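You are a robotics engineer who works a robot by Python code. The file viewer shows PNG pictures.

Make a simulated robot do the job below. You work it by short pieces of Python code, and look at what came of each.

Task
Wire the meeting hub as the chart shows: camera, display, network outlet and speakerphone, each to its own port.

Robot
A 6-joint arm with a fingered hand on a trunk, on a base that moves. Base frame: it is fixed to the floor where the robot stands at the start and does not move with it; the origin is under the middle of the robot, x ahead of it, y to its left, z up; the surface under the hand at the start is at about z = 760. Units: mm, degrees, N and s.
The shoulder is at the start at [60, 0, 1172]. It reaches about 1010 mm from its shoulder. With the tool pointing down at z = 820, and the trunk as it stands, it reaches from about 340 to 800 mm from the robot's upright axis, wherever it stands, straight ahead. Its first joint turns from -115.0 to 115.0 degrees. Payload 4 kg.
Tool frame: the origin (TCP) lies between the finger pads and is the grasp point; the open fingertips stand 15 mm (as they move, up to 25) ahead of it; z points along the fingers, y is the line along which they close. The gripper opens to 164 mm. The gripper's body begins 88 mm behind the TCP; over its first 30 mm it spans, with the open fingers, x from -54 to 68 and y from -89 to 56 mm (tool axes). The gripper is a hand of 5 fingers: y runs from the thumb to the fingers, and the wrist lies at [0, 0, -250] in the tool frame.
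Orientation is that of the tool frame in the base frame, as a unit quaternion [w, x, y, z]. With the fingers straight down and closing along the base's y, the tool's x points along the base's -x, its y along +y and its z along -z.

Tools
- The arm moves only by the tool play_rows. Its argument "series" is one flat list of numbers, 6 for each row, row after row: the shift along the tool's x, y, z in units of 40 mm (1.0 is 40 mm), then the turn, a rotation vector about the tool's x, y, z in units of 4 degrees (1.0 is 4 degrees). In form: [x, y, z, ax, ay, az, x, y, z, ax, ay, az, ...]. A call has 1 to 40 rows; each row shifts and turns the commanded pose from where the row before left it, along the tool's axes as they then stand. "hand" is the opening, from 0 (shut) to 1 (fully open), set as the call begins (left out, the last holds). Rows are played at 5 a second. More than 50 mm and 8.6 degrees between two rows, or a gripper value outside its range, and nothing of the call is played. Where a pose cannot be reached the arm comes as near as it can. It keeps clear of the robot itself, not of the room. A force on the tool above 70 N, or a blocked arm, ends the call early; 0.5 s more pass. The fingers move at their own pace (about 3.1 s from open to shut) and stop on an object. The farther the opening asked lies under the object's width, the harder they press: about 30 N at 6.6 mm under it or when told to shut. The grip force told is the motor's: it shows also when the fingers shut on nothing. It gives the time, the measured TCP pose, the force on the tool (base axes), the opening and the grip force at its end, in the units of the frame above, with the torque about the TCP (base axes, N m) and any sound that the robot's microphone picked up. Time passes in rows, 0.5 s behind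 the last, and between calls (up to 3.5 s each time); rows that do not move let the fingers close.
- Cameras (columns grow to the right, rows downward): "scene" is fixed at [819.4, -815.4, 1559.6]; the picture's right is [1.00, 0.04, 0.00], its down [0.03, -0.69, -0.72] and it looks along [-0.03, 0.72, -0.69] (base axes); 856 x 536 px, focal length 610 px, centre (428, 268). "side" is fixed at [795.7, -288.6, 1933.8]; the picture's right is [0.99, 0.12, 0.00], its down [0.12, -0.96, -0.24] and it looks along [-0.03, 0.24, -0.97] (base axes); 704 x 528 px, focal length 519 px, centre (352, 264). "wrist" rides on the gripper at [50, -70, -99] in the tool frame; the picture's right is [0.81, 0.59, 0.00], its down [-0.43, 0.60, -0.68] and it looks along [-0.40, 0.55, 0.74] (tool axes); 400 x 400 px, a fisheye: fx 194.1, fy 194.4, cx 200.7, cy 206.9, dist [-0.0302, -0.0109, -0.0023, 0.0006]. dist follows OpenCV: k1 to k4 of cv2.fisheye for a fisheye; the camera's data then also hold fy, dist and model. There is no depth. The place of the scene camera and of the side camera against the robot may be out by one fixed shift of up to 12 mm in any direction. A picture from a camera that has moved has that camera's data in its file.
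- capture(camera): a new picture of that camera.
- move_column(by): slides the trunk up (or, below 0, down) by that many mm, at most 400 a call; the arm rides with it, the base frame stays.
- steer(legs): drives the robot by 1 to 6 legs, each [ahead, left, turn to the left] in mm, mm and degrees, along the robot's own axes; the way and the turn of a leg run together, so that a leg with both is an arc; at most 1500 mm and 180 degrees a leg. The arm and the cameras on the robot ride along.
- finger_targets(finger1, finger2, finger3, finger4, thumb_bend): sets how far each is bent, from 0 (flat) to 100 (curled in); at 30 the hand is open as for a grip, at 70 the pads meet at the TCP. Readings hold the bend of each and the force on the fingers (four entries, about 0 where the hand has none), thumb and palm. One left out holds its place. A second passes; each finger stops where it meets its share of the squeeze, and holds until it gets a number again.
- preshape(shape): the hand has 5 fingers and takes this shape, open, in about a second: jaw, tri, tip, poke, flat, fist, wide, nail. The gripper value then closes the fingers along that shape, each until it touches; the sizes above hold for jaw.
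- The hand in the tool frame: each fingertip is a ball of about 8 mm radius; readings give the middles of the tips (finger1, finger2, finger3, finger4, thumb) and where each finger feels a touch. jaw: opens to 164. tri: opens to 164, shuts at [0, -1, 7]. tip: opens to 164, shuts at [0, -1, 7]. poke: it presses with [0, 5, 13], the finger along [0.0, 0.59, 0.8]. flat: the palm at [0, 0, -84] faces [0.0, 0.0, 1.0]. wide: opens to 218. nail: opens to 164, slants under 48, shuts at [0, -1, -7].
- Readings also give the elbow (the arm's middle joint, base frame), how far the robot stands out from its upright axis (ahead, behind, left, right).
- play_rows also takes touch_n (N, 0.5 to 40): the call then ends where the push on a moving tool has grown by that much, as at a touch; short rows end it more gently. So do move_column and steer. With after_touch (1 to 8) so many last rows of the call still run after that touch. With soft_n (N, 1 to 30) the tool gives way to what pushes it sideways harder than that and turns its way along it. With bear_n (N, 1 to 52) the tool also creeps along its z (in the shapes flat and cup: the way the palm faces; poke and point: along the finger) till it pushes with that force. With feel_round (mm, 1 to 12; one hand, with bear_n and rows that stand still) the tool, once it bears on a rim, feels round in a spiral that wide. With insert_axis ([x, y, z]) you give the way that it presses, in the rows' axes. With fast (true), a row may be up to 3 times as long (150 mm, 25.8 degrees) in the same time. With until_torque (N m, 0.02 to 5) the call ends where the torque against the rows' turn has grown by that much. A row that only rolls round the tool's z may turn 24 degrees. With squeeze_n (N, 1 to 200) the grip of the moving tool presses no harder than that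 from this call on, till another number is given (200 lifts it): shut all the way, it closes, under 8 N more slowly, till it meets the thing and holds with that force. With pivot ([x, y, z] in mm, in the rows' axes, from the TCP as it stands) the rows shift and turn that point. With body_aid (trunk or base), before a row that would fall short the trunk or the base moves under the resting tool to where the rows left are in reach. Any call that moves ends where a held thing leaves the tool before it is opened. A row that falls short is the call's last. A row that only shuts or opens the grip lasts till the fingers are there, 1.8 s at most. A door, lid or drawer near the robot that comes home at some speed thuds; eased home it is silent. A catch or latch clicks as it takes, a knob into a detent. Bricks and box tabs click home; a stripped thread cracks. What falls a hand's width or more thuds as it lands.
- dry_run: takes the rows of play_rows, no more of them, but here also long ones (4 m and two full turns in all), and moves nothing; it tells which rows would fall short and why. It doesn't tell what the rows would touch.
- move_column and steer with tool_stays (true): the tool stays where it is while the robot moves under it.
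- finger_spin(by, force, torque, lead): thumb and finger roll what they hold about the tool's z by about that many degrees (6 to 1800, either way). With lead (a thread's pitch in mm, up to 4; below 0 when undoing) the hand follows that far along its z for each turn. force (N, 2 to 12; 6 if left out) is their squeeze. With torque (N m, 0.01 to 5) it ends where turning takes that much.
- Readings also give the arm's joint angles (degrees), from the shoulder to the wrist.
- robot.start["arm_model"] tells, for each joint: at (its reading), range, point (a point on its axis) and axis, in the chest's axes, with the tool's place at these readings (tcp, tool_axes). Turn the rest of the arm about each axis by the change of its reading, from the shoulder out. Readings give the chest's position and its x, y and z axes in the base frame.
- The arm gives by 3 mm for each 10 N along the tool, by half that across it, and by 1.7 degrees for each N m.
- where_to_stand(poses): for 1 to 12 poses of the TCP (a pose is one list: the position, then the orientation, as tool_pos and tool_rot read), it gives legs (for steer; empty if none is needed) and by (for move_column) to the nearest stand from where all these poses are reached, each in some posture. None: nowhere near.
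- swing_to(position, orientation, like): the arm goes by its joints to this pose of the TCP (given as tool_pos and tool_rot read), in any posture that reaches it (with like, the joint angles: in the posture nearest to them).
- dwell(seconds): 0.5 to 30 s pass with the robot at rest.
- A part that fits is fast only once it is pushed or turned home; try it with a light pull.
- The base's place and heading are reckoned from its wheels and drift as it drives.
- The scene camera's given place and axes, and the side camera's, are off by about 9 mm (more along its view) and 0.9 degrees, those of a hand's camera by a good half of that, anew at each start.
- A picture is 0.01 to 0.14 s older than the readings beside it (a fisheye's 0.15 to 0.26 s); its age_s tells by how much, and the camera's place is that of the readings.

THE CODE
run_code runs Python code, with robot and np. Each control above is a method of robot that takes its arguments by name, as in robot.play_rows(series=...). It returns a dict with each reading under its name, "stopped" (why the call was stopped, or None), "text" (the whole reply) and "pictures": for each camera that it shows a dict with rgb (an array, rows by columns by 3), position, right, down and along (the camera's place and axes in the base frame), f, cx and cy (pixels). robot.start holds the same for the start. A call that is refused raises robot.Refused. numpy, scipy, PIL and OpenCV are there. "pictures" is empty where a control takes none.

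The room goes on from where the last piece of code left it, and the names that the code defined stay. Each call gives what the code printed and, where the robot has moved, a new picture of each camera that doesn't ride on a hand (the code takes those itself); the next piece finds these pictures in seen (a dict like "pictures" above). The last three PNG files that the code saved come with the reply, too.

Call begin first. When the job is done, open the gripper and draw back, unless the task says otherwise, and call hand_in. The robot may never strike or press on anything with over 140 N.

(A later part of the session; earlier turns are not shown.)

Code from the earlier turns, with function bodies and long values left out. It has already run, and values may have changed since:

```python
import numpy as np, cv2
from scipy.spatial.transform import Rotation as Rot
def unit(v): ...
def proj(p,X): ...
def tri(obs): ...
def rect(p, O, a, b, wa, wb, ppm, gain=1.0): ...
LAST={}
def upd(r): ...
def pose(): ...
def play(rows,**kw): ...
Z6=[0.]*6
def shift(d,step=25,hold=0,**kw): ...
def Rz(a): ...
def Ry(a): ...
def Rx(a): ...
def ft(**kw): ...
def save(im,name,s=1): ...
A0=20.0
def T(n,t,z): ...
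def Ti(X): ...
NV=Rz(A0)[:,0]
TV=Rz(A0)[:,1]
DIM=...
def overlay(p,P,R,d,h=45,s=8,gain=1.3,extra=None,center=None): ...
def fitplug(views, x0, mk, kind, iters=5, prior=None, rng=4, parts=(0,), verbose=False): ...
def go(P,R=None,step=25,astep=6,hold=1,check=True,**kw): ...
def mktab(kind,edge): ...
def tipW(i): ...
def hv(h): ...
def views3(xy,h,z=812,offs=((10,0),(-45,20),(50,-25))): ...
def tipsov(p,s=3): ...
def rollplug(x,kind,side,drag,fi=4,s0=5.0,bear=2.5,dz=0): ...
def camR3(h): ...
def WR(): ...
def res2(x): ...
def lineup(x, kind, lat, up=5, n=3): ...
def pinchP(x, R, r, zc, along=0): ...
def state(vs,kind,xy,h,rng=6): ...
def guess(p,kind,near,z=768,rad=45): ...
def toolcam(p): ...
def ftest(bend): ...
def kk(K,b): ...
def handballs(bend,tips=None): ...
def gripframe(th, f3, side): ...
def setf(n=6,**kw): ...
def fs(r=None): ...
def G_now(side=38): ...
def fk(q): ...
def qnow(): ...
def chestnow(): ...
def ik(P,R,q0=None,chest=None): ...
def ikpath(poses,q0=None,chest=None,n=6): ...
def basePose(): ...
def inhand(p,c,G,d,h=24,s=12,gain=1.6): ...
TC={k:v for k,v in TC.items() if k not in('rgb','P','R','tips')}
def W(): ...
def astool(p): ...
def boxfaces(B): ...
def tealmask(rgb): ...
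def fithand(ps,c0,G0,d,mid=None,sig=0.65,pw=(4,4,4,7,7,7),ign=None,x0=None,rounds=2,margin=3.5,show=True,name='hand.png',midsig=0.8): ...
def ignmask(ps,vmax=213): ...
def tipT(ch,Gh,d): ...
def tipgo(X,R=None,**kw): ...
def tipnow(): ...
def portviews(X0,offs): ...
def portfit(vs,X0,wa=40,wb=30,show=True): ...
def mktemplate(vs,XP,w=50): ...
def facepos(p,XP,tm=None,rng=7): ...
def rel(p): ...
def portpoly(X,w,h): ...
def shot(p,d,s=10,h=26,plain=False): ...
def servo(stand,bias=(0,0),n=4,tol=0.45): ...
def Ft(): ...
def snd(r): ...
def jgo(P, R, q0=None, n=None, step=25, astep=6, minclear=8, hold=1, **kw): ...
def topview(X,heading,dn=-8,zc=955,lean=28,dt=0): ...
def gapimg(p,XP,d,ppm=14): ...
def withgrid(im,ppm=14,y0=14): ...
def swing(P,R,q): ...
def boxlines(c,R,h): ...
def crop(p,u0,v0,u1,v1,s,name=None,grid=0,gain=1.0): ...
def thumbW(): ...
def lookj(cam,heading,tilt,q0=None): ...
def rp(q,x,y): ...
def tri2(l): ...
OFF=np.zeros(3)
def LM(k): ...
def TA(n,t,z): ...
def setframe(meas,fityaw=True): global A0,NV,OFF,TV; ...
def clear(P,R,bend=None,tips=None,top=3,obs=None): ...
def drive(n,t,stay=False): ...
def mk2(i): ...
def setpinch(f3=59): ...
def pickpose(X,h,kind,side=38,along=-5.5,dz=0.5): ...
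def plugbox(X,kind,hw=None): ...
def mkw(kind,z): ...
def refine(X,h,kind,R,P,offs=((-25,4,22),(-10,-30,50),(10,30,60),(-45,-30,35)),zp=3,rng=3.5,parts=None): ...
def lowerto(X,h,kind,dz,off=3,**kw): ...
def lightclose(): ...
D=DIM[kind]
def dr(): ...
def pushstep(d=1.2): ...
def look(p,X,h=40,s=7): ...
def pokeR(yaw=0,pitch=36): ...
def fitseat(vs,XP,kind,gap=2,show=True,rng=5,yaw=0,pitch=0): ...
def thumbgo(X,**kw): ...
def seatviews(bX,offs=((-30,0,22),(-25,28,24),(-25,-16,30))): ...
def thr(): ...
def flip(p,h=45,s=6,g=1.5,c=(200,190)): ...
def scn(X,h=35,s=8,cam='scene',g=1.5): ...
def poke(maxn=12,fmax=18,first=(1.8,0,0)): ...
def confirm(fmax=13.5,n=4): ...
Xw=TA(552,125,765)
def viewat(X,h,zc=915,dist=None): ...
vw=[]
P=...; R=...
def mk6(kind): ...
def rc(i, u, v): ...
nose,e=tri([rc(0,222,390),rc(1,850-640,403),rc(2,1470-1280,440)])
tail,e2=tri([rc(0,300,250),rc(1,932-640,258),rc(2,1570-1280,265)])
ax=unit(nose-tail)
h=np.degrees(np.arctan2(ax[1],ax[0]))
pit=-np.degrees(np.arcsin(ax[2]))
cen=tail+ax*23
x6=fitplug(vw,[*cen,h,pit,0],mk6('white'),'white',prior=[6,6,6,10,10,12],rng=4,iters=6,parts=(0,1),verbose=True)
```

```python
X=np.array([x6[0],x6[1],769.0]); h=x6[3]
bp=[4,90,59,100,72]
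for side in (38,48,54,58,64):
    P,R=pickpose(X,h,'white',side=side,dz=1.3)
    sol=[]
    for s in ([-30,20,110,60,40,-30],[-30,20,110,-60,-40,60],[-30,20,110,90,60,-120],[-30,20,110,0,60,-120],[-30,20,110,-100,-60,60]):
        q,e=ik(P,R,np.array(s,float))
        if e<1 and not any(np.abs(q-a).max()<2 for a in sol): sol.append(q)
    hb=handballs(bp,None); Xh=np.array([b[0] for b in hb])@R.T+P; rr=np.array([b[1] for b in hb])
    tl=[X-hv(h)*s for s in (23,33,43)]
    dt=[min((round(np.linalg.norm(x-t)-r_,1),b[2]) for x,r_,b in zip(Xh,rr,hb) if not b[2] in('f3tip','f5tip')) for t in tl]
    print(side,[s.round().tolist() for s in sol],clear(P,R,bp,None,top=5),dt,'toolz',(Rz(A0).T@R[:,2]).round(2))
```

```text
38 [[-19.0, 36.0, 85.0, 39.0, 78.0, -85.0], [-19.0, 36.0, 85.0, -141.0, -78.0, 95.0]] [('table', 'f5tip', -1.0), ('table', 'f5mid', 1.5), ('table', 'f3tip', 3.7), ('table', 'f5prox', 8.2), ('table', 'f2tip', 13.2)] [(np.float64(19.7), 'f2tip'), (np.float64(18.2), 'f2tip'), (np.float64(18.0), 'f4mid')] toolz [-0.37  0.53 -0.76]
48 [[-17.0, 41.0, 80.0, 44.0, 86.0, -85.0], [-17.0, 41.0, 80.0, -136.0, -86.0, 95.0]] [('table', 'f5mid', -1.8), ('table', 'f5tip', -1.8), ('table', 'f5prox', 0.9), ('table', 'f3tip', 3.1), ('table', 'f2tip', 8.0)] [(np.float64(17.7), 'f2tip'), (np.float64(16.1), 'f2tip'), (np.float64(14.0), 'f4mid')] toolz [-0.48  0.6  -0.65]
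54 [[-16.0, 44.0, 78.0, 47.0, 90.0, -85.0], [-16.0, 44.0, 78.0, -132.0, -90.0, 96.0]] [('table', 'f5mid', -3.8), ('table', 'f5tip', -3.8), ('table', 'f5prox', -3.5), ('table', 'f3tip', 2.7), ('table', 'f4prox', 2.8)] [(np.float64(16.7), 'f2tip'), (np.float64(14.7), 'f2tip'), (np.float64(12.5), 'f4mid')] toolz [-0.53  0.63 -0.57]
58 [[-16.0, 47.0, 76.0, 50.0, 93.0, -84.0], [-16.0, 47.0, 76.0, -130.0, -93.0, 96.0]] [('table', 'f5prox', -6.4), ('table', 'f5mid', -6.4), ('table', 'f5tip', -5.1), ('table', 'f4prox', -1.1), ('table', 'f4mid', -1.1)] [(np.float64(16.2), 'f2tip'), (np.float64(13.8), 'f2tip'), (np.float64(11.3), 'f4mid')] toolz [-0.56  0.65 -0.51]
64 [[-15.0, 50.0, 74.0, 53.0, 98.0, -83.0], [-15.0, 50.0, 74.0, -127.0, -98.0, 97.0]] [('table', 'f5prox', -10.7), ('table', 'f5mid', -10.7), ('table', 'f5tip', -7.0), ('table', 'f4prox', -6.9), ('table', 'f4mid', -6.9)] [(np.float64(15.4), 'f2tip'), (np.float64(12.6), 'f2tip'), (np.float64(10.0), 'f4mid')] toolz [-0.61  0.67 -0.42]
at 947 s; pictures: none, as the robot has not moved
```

```python
shift(np.array([0,0,60.]),step=20)
r=upd(robot.move_column(by=120)); print(r['stopped'],chestnow())
setpinch()
P,R=pickpose(X,h,'white',side=42,dz=1.3)
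for o in ([0,0,0],[0,0,60]):
    q,e=ik(P+o,R,np.array([-19,36,85,39,78,-85.])); print(q.round(),e)
print(clear(P,R,top=5),qnow().round())
for al in (10,-5.5):
    P_,R_=pickpose(X,h,'white',side=42,dz=1.3,along=al)
    hb=handballs(LAST['bend'],LAST['fingertips']); Xh=np.array([b[0] for b in hb])@R_.T+P_
    print([(b[2],(Ti(x)-OFF).round().tolist()) for b,x in zip(hb,Xh) if x[2]-b[1]<761+12][::2])
```

```text
None (array([  70.6, -177.6,  990.7]), 19.7)
[0.0, 90.0, 59.0, 100.0, 73.0] [[111.9, -35.7, -11.4], [-9.0, -13.1, -28.7], [-17.8, 25.4, 6.8], [22.0, 6.9, -52.2], [-0.9, -2.7, 2.9]]
[-18.  49.  84.  43.  73. -93.] 1.751179885535365e-11
[-18.  43.  84.  42.  77. -89.] 2.890699395039344e-13
[('table', 'f5tip', -0.3), ('table', 'f5mid', 0.9), ('table', 'f3tip', 4.0), ('table', 'f5prox', 5.6), ('table', 'f2tip', 13.2)] [ -34.   23.   82.   -0.   74. -148.]
[('f3tip', [560.0, 163.0, 780.0]), ('f5prox', [543.0, 74.0, 777.0]), ('f5mid', [541.0, 85.0, 775.0]), ('f5mid', [537.0, 107.0, 771.0]), ('f5tip', [536.0, 117.0, 771.0]), ('f5tip', [534.0, 137.0, 769.0])]
[('f3tip', [574.0, 155.0, 780.0]), ('f5prox', [556.0, 66.0, 777.0]), ('f5mid', [554.0, 77.0, 775.0]), ('f5mid', [551.0, 99.0, 771.0]), ('f5tip', [550.0, 109.0, 771.0]), ('f5tip', [548.0, 129.0, 769.0])]
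at 967 s; pictures: scene, side
```

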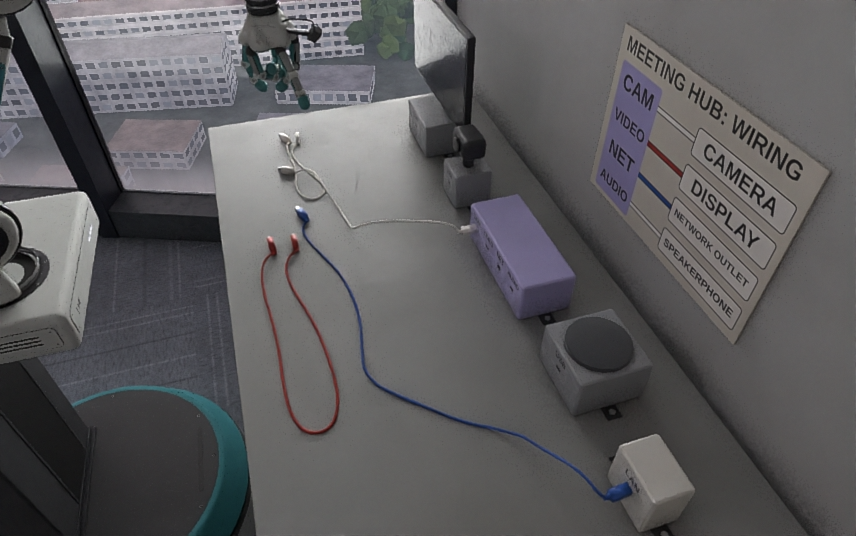

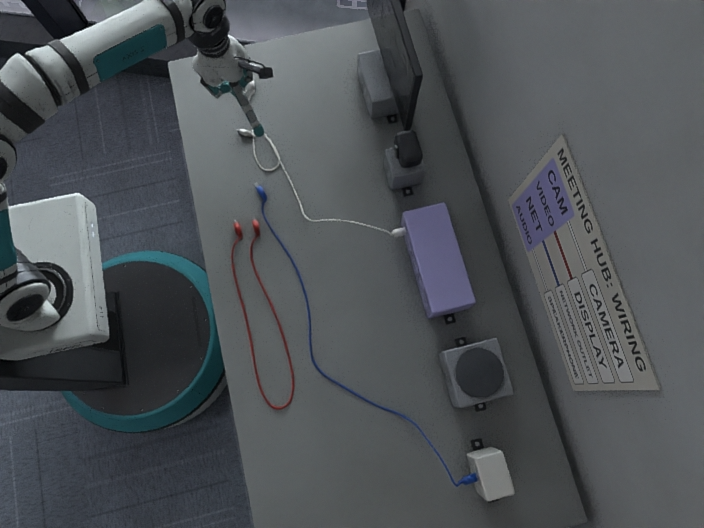

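```python
jgo(P+[0,0,70],R,np.array([-18,43,84,42,77,-89.]),astep=6)
x4=refine(X,h,'white',R,P,offs=((-25,4,26),(-10,-30,50),(10,25,50),(-45,-25,35)))
```

```text
n 175 med abs 0.52 rms 0.74
refined [456.63 320.61 766.95 168.42] moved [-0.86  0.25 -2.05]
at 979 s; pictures: scene, side, fit.png
```

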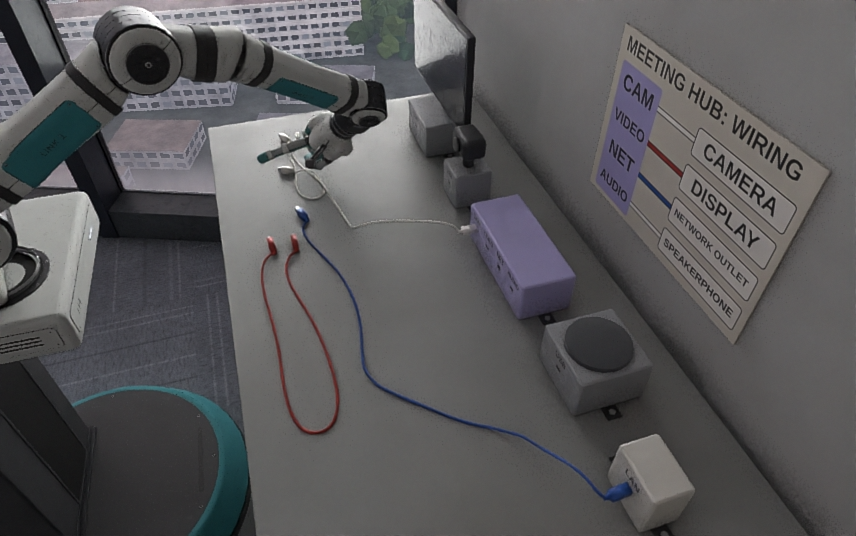

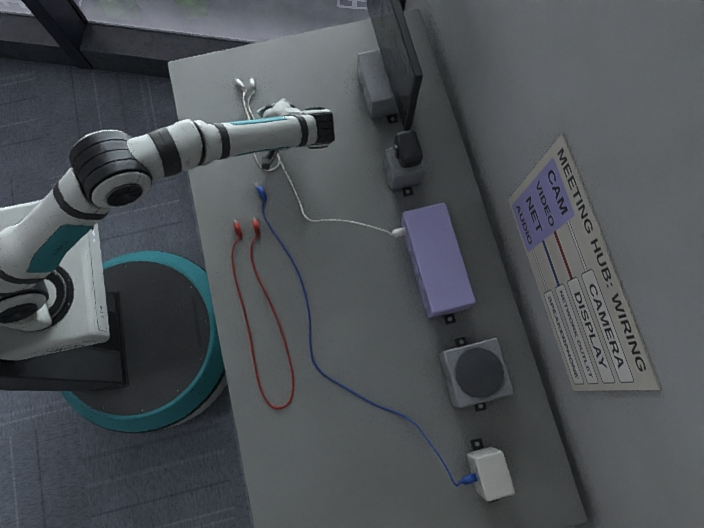

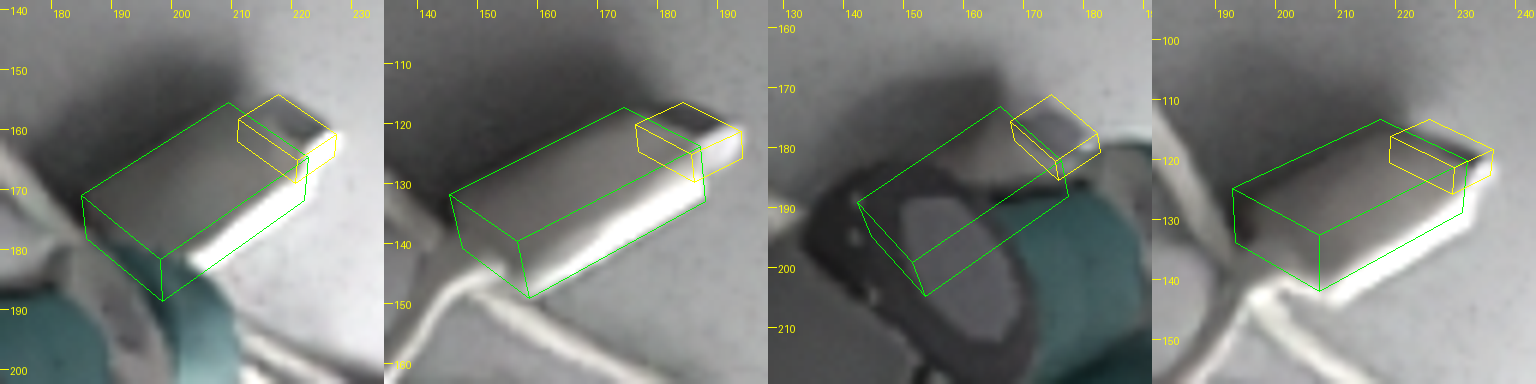

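```python
X=np.array([457.0,320.5,768.3]); h=169.5
P,R=pickpose(X,h,'white',side=42,dz=1.0,along=10); L=hv(h+90)
go(P+L*2+[0,0,40],R,step=15,check=False)
P,R=lowerto(X,h,'white',1.0,side=42,along=10); play([Z6]*3); print(Ft().round(1),LAST['finger forces'])
p=W(); save(cv2.resize(np.clip(p['rgb'][130:270,130:270]*1.2,0,255).astype(np.uint8),None,fx=6,fy=6,interpolation=cv2.INTER_CUBIC),'w.png')
```

```text
lowered None off [ 0.1   5.24 -1.82] [0.0, 0.0, 0.0, 0.1, 1.2, 0.1]
off [-0.22 -1.83  0.38]
[-0.   0.   0.3] [0.0, 0.1, 0.0, 0.1, 0.9, 0.1]
at 990 s; pictures: scene, side, w.png
```

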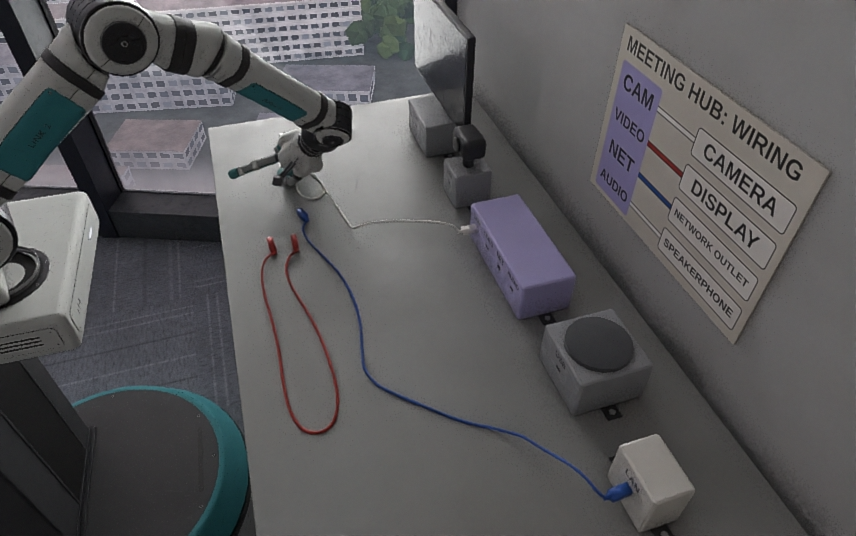

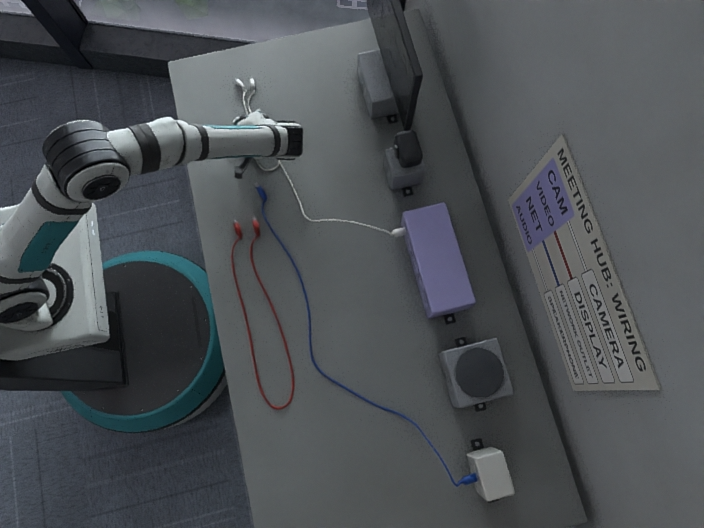

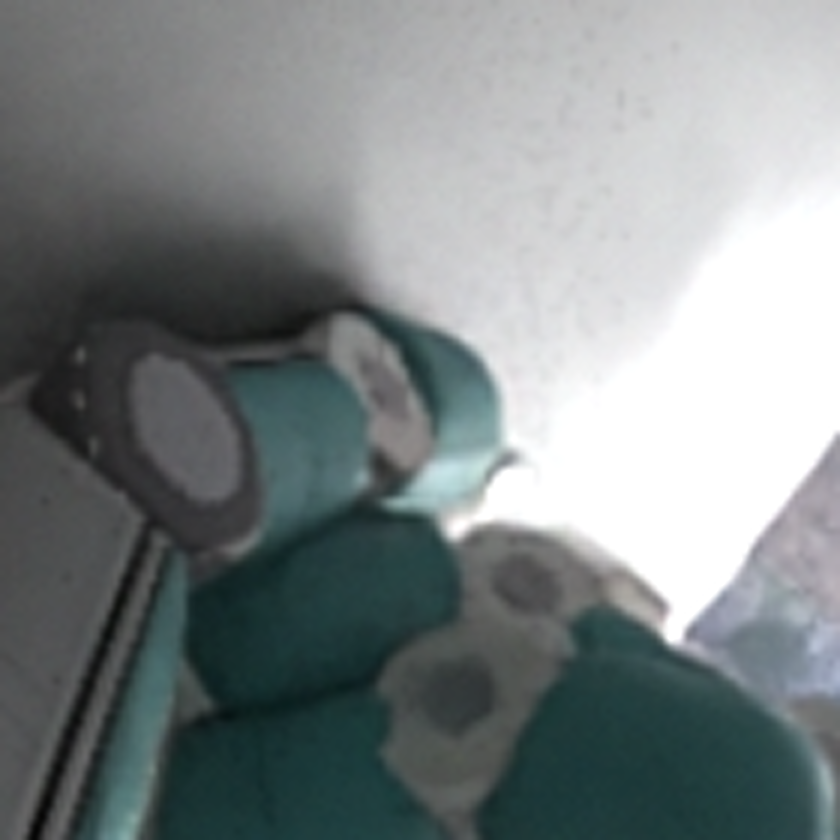

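```python
P,R=pickpose(X,h,'white',side=42,dz=1.0)
def offp(): return (Rz(h).T@(pose()[0]-P)).round(1)
r=shift(L*2,step=1,hold=2); print(offp(),r['finger forces'])
r=shift(-hv(h)*16.5,step=1.5,hold=3,touch_n=4); print(offp(),r['stopped'],r['finger forces'],Ft().round(1))
p=W()
def ovl(p,X,h,kind,hh=55,s=7):
    return overlay(p,np.array(X[:3]),Rz(h)@Rx(-90),DIM[kind],h=hh,s=s,gain=1.1)
save(ovl(p,X,h,'white'),'w.png')
```

```text
[13.8  1.7  1.6] [0.1, 0.1, 0.0, 0.0, 0.0, 0.0]
[-1.8  1.1  2.2] None [0.0, 0.0, 0.1, 0.0, 0.0, 0.1] [ 0.2 -0.3 -0.1]
at 994 s; pictures: scene, side, w.png
```

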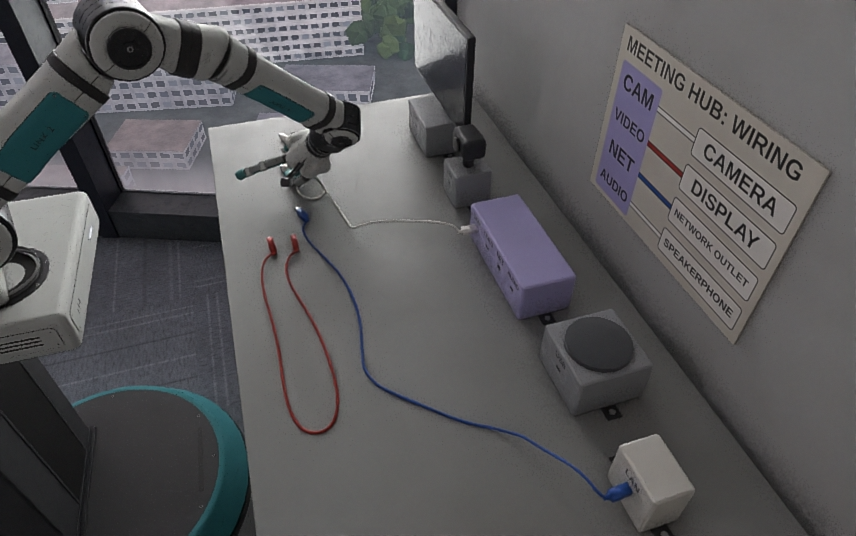

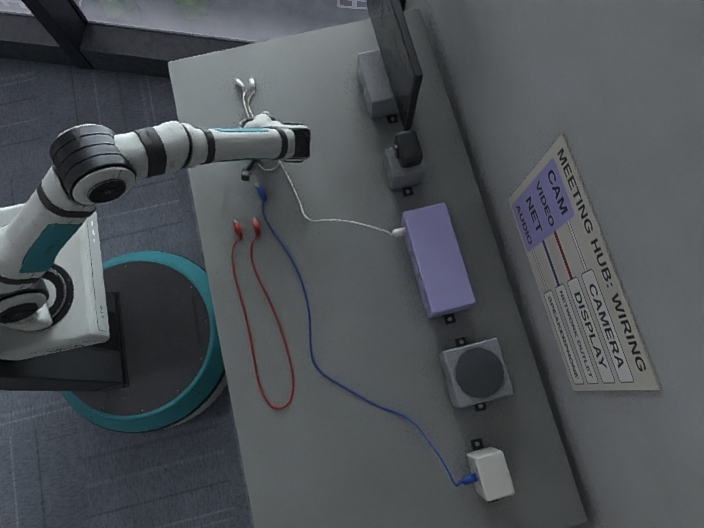

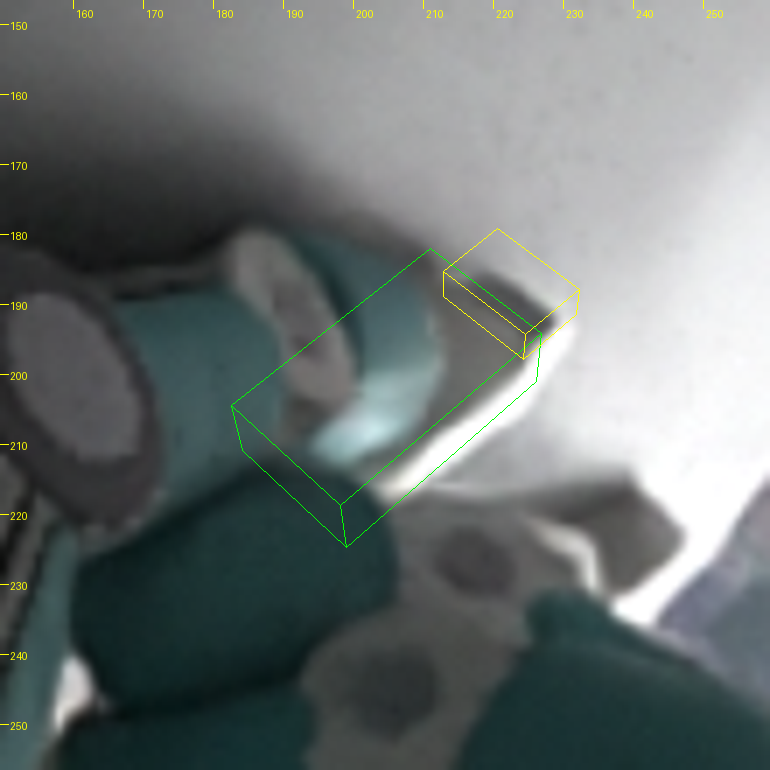

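```python
r=shift(np.array([0,0,-1.3])-L*1.0,step=.7,hold=2); print(offp(),r['finger forces'])
lightclose(); print(offp())
p=W(); save(ovl(p,X,h,'white'),'w.png')
```

```text
[-2.6 -1.4 -0.2] [0.0, 0.0, 0.0, 0.1, 0.0, 0.1]
bend [0.0, 89.0, 61.0, 100.0, 74.0] f3 [-12.6  19.9   9.4] th [-0.1 -0.8  1.7] dist 25.4 skew 18 ff [0.0, 0.1, 0.0, 0.0, 0.0, 0.0] F [0.64, 0.48, 1.11]
bend [0.0, 89.0, 62.0, 100.0, 72.0] f3 [-9.8 18.2 10.6] th [-0.1 -2.   2.3] dist 23.9 skew 20 ff [0.0, 0.1, 0.4, 0.0, 0.6, 0.1] F [1.62, 0.83, 3.59]
bend [0.0, 89.0, 63.0, 100.0, 76.0] f3 [-9.8 18.2 10.6] th [0.2 1.6 1. ] dist 21.6 skew 26 ff [0.0, 0.0, 3.8, 0.1, 4.1, 0.0] F [0.71, -0.46, 3.98]
[-2.3  0.4  1.4]
at 1000 s; pictures: scene, side, w.png
```

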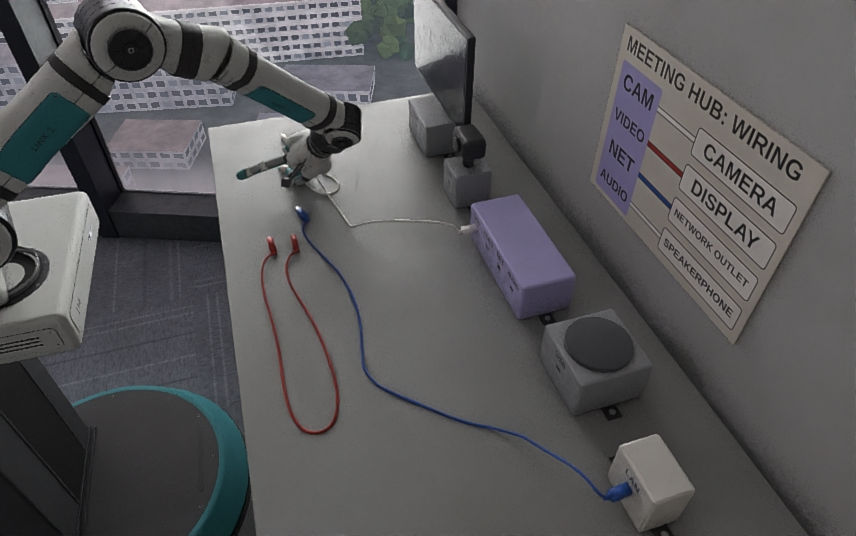

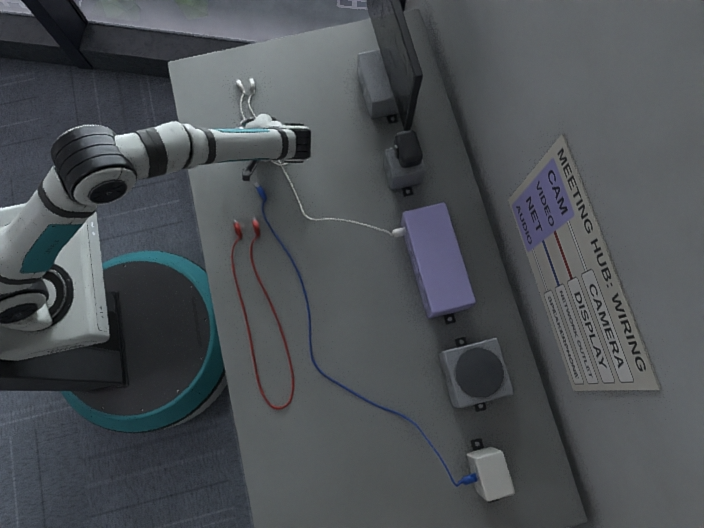

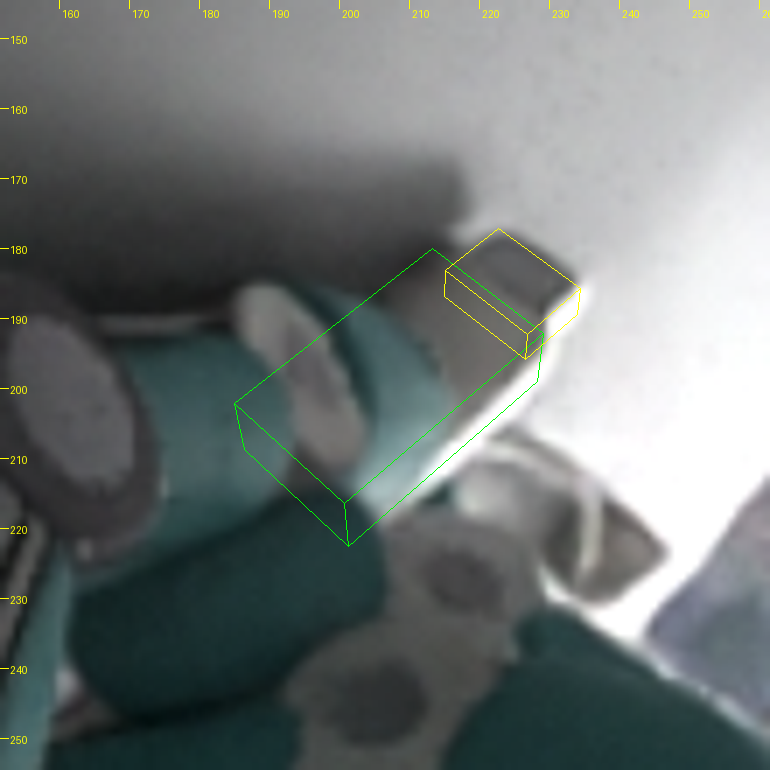

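```python
r=play([Z6],squeeze_n=30)
r=ft(finger3=75,thumb_bend=73); fs()
r=shift(np.array([0,0,4.]),step=1.5,hold=1); fs()
r=ft(finger3=77,thumb_bend=73); fs()
r=shift(np.array([0,0,20.]),step=4,hold=2); fs()
p=W(); save(cv2.resize(np.clip(p['rgb'][100:300,100:300]*1.1,0,255).astype(np.uint8),None,fx=4,fy=4,interpolation=cv2.INTER_CUBIC),'w.png')
save(scn(X,h=50,s=8),'sc.png')
```

```text
bend [0.0, 90.0, 69.0, 100.0, 65.0] f3 [-5.1  9.3  6.1] th [ -0.2 -10.6  -0.2] dist 21.4 skew 17 ff [0.1, 0.1, 6.6, 0.1, 14.1, 0.0] F [-0.42, 1.26, 7.14]
bend [0.0, 90.0, 70.0, 100.0, 65.0] f3 [-4.8  6.5  5. ] th [ -0.5 -12.8   1.9] dist 20.0 skew 9 ff [0.0, 0.0, 4.7, 0.1, 7.2, 0.0] F [0.2, 1.2, 2.1]
bend [0.0, 90.0, 70.0, 100.0, 70.0] f3 [-2.2  9.   4.9] th [ 0.4 -9.3  6.9] dist 18.6 skew -6 ff [0.0, 0.1, 9.9, 0.0, 15.8, 0.1] F [1.17, -0.71, 5.1]
bend [0.0, 90.0, 71.0, 100.0, 70.0] f3 [-3.6  8.2  5.3] th [  0.3 -11.6   8. ] dist 20.4 skew -8 ff [0.0, 0.0, 7.7, 0.0, 7.7, 0.1] F [-0.12, 0.24, -0.3]
at 1006 s; pictures: scene, side, w.png, sc.png
```

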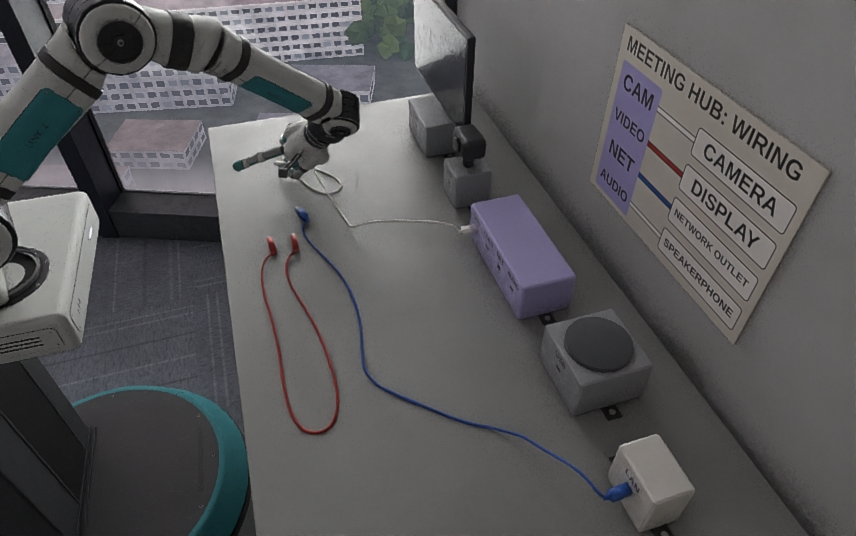

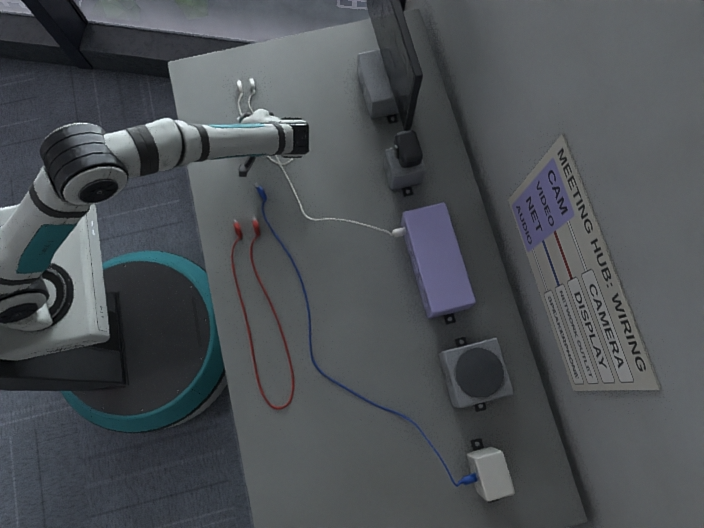

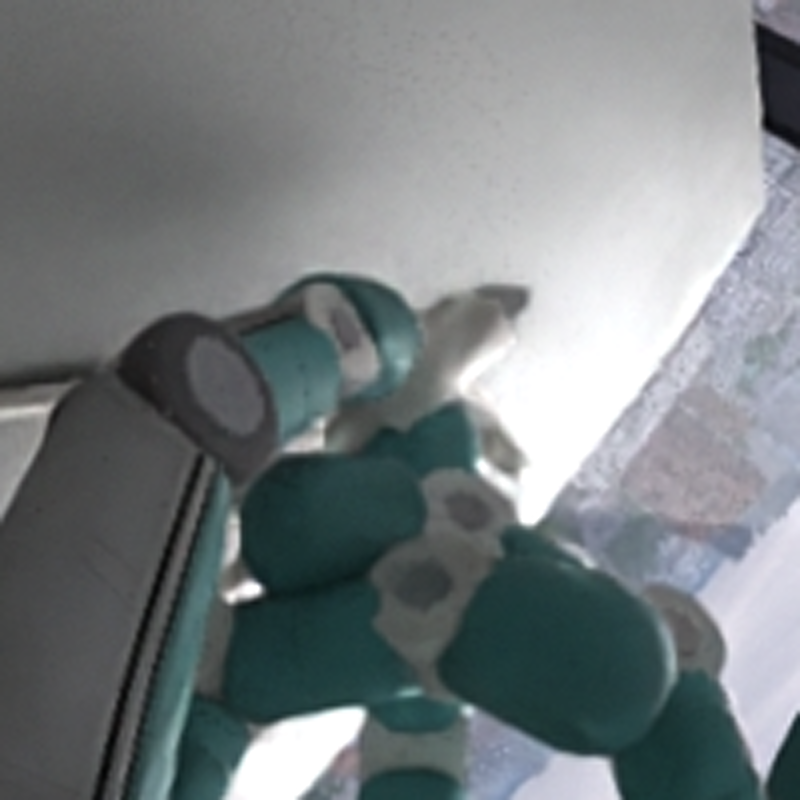

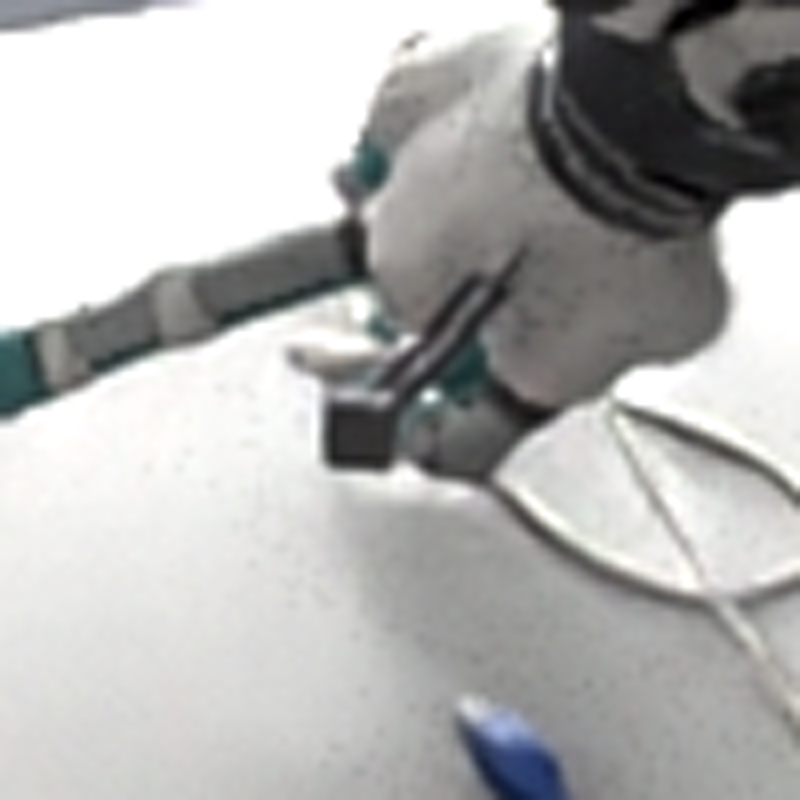

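```python
def wv(p=None,s=4): 
    p=p or W(); return cv2.resize(np.clip(p['rgb'][150:250,160:260]*1.1,0,255).astype(np.uint8),None,fx=s,fy=s,interpolation=cv2.INTER_CUBIC)
ims=[wv(s=5)]
r=ft(finger3=75,thumb_bend=74); fs(); ims.append(wv(s=5))
r=play([Z6]*5); fs(); ims.append(wv(s=5))
save(np.hstack(ims),'w.png')
```

```text
bend [0.0, 90.0, 66.0, 100.0, 79.0] f3 [-2.7 16.9  8.2] th [ 0.  -1.1  4.6] dist 18.6 skew 11 ff [0.1, 0.1, 15.4, 0.1, 15.4, 0.0] F [-0.03, -0.01, 0.05]
bend [0.0, 90.0, 66.0, 100.0, 79.0] f3 [-2.7 16.9  8.2] th [ 0.  -1.1  4.6] dist 18.6 skew 11 ff [0.0, 0.0, 15.2, 0.1, 15.2, 0.0] F [0.01, 0.2, -0.19]
at 1008 s; pictures: scene, side, w.png
```

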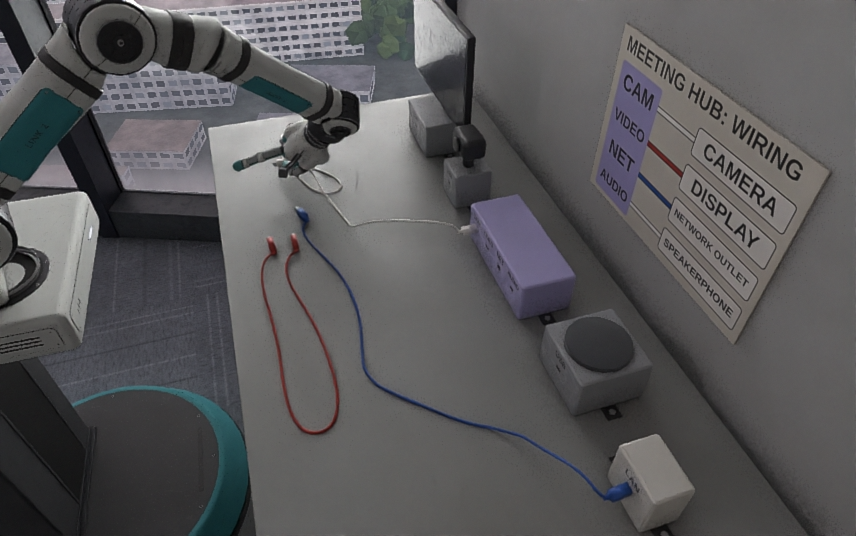

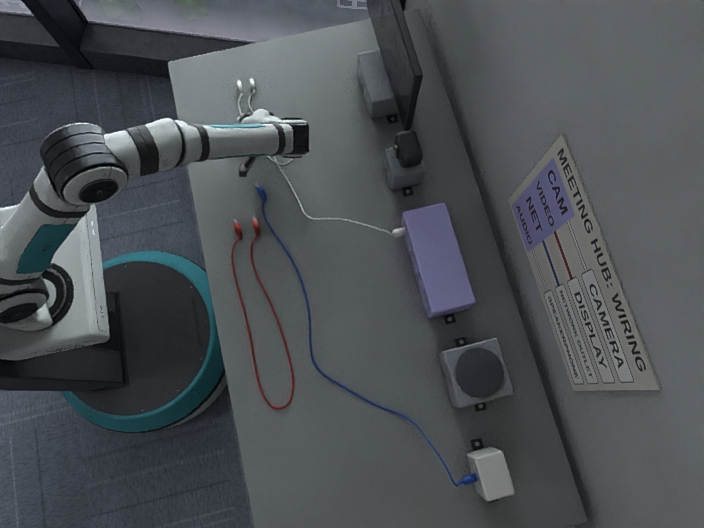

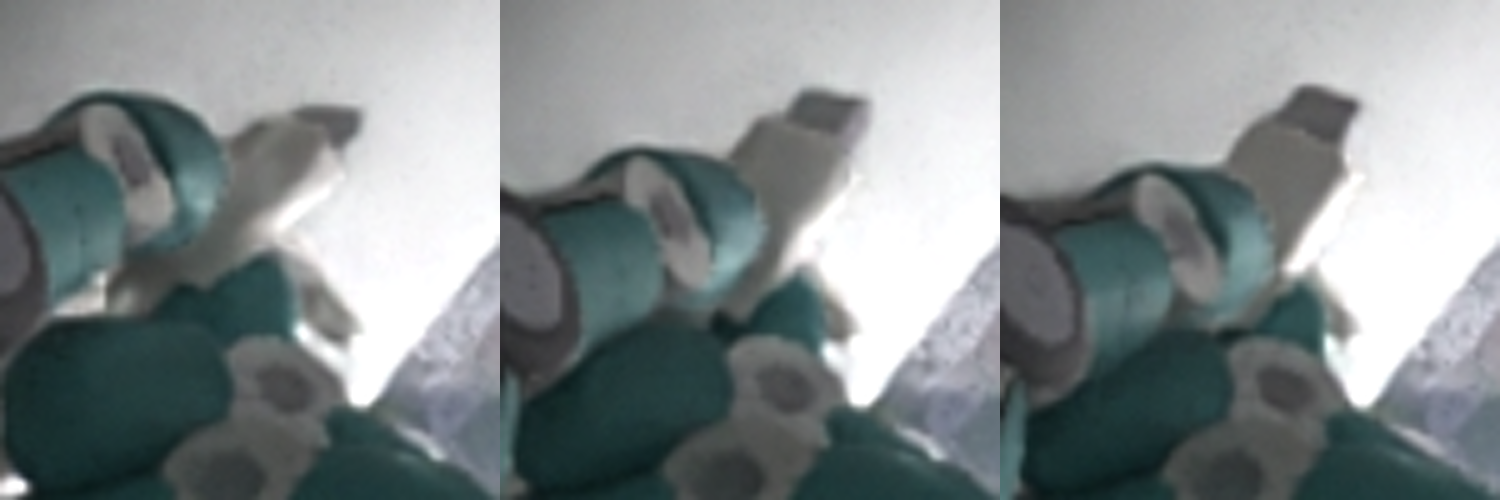

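```python
r=shift(np.array([0,0,60.]),step=10,hold=1); fs()
c,G=G_now(side=50); Ri=Rz(A0)@G.T
P0,R0=pose(); print(np.degrees(Rot.from_matrix(R0@G).as_euler('ZYX')))
wps=[(TA(590,110,875),Rz(130)@Rx(-85)@G.T),(TA(630,70,880),Rz(85)@Rx(-75)@G.T),(TA(670,20,880),Rz(45)@Rx(-55)@G.T),(TA(700,-30,880),Rz(30)@Rx(-30)@G.T),(TA(740,-70,870),Ri)]
q=qnow()
for P,R in wps:
    q,e=ik(P,R,q); print(q.round(),round(e,1),clear(P,R,top=1))
```

```text
bend [0.0, 90.0, 66.0, 100.0, 79.0] f3 [-2.7 16.9  8.2] th [ 0.  -1.1  4.6] dist 18.6 skew 11 ff [0.0, 0.0, 15.2, 0.0, 15.2, 0.0] F [0.4, -0.3, -1.0]
[-179.15   15.11 -108.58]
[-13.  33.  97.  58.  64. -43.] 0.0 [('table', 'f3tip', 101.2)]
[-12.  23. 113.  77.  37. -22.] 0.0 [('table', 'f3tip', 103.2)]
[-12.  20. 117. 103.  22.  -5.] 0.0 [('table', 'f3mid', 95.7)]
[ -4.  25. 116. 115.  36.   5.] 0.0 [('table', 'f3prox', 82.0)]
[  3.  38. 111. 125.  59.  17.] 0.0 [('table', 'f3prox', 59.8)]
at 1009 s; pictures: scene, side
```

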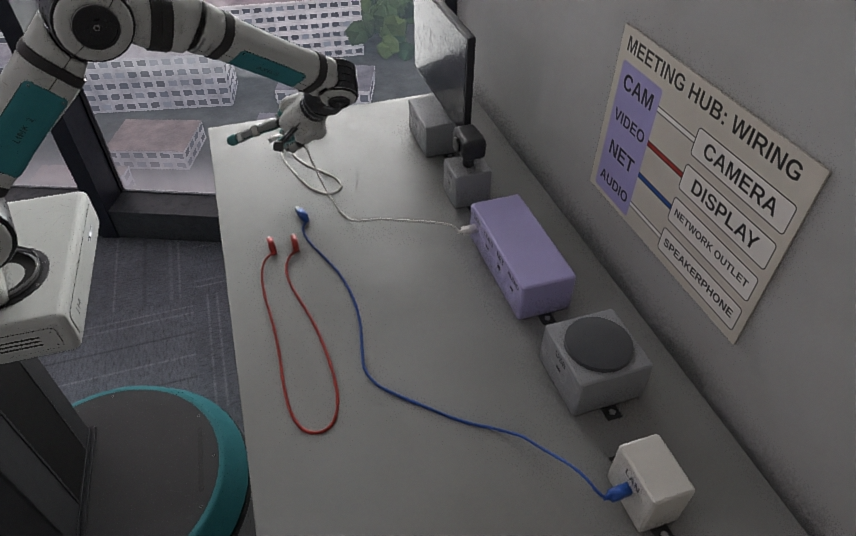

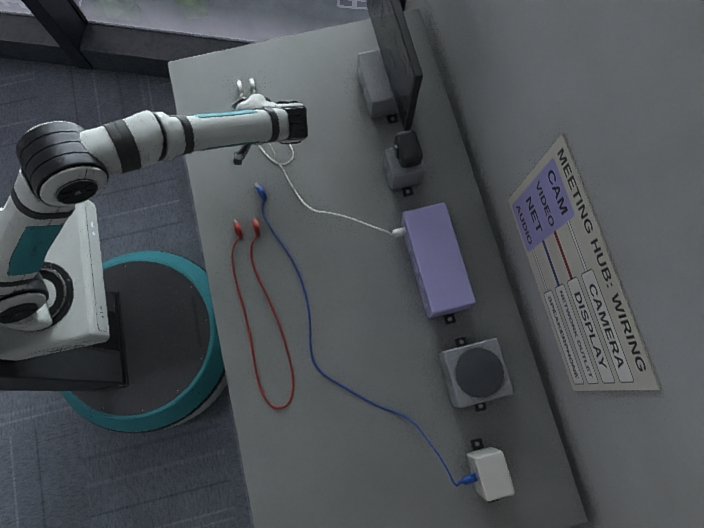

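```python
grp=[]
for i,(P,R) in enumerate(wps[:4]):
    r=jgo(P,R,step=18,astep=5,hold=3); fs(); grp.append(W())
    if i==1: r=upd(robot.move_column(by=-120,tool_stays=True)); print(r['stopped'],chestnow(),qnow().round())
save(np.hstack([wv(p,4) for p in grp]),'w.png')
```

```text
bend [0.0, 90.0, 66.0, 100.0, 80.0] f3 [-2.7 16.9  8.2] th [ 0.  -1.1  4.6] dist 18.6 skew 11 ff [0.0, 0.0, 15.2, 0.1, 15.1, 0.0] F [-0.07, -0.06, -0.26]
bend [0.0, 90.0, 65.0, 100.0, 80.0] f3 [-2.7 16.9  8.2] th [ 0.  -0.1  2.7] dist 18.1 skew 18 ff [0.0, 0.0, 15.1, 0.0, 15.1, 0.1] F [0.1, 0.03, 0.25]
None (array([  71.7, -179.8,  872.4]), 19.7) [-13.  12. 107.  60.  43.   1.]
bend [0.0, 90.0, 65.0, 100.0, 80.0] f3 [-3.2 18.1  8.2] th [ 0.  -0.1  2.7] dist 19.3 skew 17 ff [0.0, 0.0, 15.1, 0.1, 15.1, 0.0] F [0.38, -0.39, -0.02]
bend [0.0, 90.0, 65.0, 100.0, 80.0] f3 [-3.2 18.1  8.2] th [ 0.  -0.1  2.7] dist 19.3 skew 17 ff [0.0, 0.0, 15.2, 0.1, 15.1, 0.1] F [0.19, -0.39, -0.42]
at 1026 s; pictures: scene, side, w.png
```

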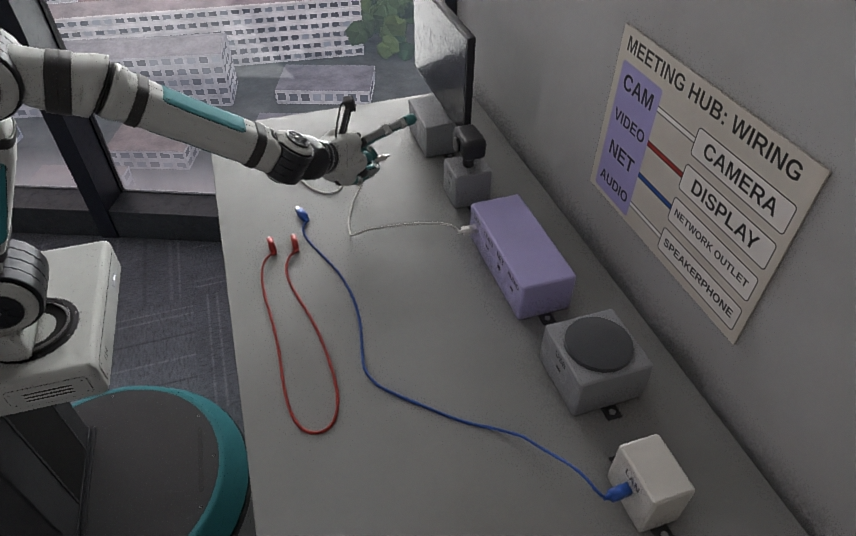

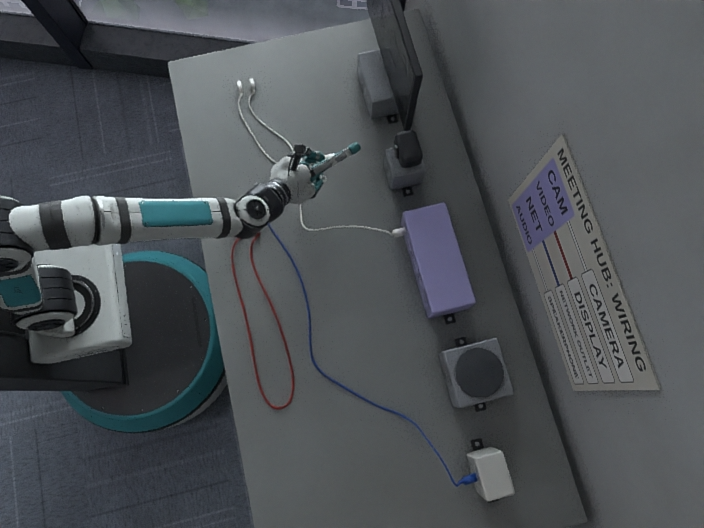

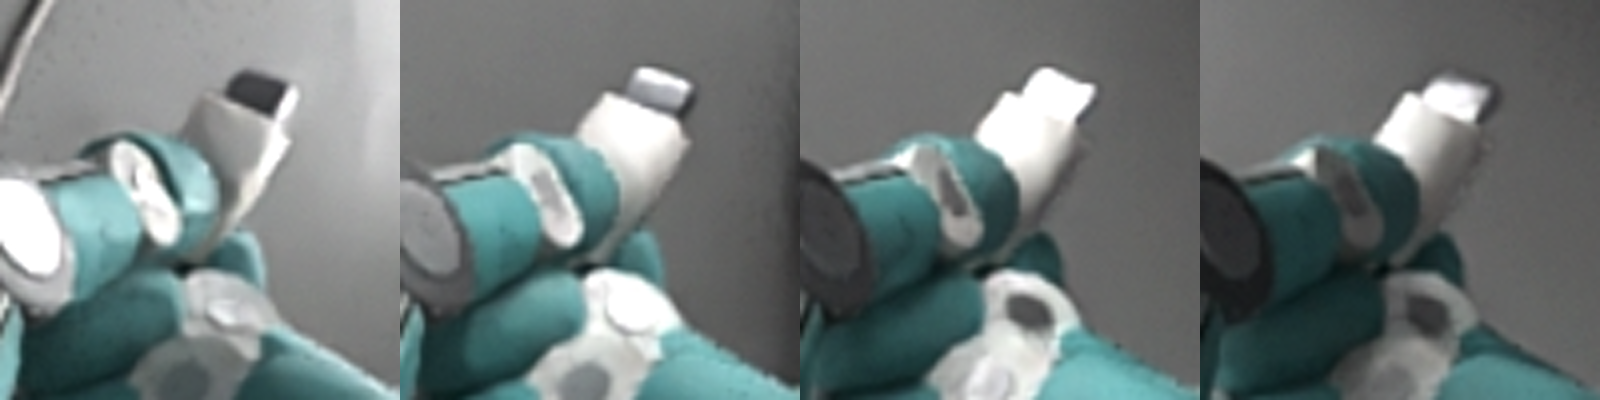

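```python
c,G=G_now(side=55)
ign=ignmask(grp[1:])
ch,Gh,xh=fithand(grp[1:],c+G[:,0]*9+G[:,1]*1.0,G,D,mid=c,ign=ign,show=False); print(G.T@(ch-c),np.degrees(Rot.from_matrix(G.T@Gh).as_rotvec()))
tp=tipT(ch,Gh,D); Ri=Rz(A0)@Gh.T
g3=[]
P=LM('CAM')+T(-60,20,100)-Ri@tp; jgo(P,Ri,step=18,astep=5)
for o,rx in [((25,-35,90),0),((30,-40,95),-15)]:
    R=Rz(A0)@Rx(rx)@Gh.T
    P=LM('CAM')+T(*o)-R@tp; cl=clear(P,R); print(cl); assert cl[0][2]>8
    go(P,R,step=15,astep=4,hold=4); fs(); g3.append(W()); g3.append(W())
c,G=G_now(side=55)
for fr in (g3,[grp[2],grp[3],g3[0],g3[2]]):
    c3,G3,x3=fithand(fr,ch,Gh,D,mid=c,ign=ign); print(G.T@(c3-c),np.degrees(Rot.from_matrix(G.T@G3).as_rotvec()))
```

```text
x [  2.54   1.99  -0.56   5.67  -0.95 -10.64] sd [0.17 0.18 0.27 0.4  0.36 0.24] cost 1238.2 937
[11.54  2.99 -0.56] [  5.67  -0.95 -10.64]
[('hub', 'f3tip', 38.0), ('hub', 'f3mid', 46.7), ('hub', 'f2prox', 53.1)]
bend [0.0, 90.0, 65.0, 100.0, 80.0] f3 [-3.2 18.1  8.2] th [ 0.  -0.1  2.7] dist 19.3 skew 17 ff [0.0, 0.0, 15.2, 0.1, 15.1, 0.1] F [0.01, 0.22, -0.14]
[('hub', 'f3tip', 44.2), ('hub', 'f3mid', 50.8), ('hub', 'f5tip', 62.2)]
bend [0.0, 90.0, 65.0, 100.0, 80.0] f3 [-3.2 18.1  8.2] th [0.2 1.1 3.5] dist 18.0 skew 15 ff [0.0, 0.0, 15.2, 0.1, 15.0, 0.0] F [0.09, -0.08, -0.09]
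x [-0.53 -1.26  0.95 -4.28 -0.08  0.69] sd [0.23 0.29 0.48 1.07 1.08 0.71] cost 129.4 960
[10.42  1.88  1.26] [ 1.3  -2.57 -9.59]
x [-0.03 -0.04 -0.22  1.51  0.91  0.82] sd [0.16 0.23 0.35 0.49 0.54 0.34] cost 609.9 934
[11.19  3.09  0.24] [ 7.16 -2.11 -9.27]
at 1033 s; pictures: scene, side, hand.png
```

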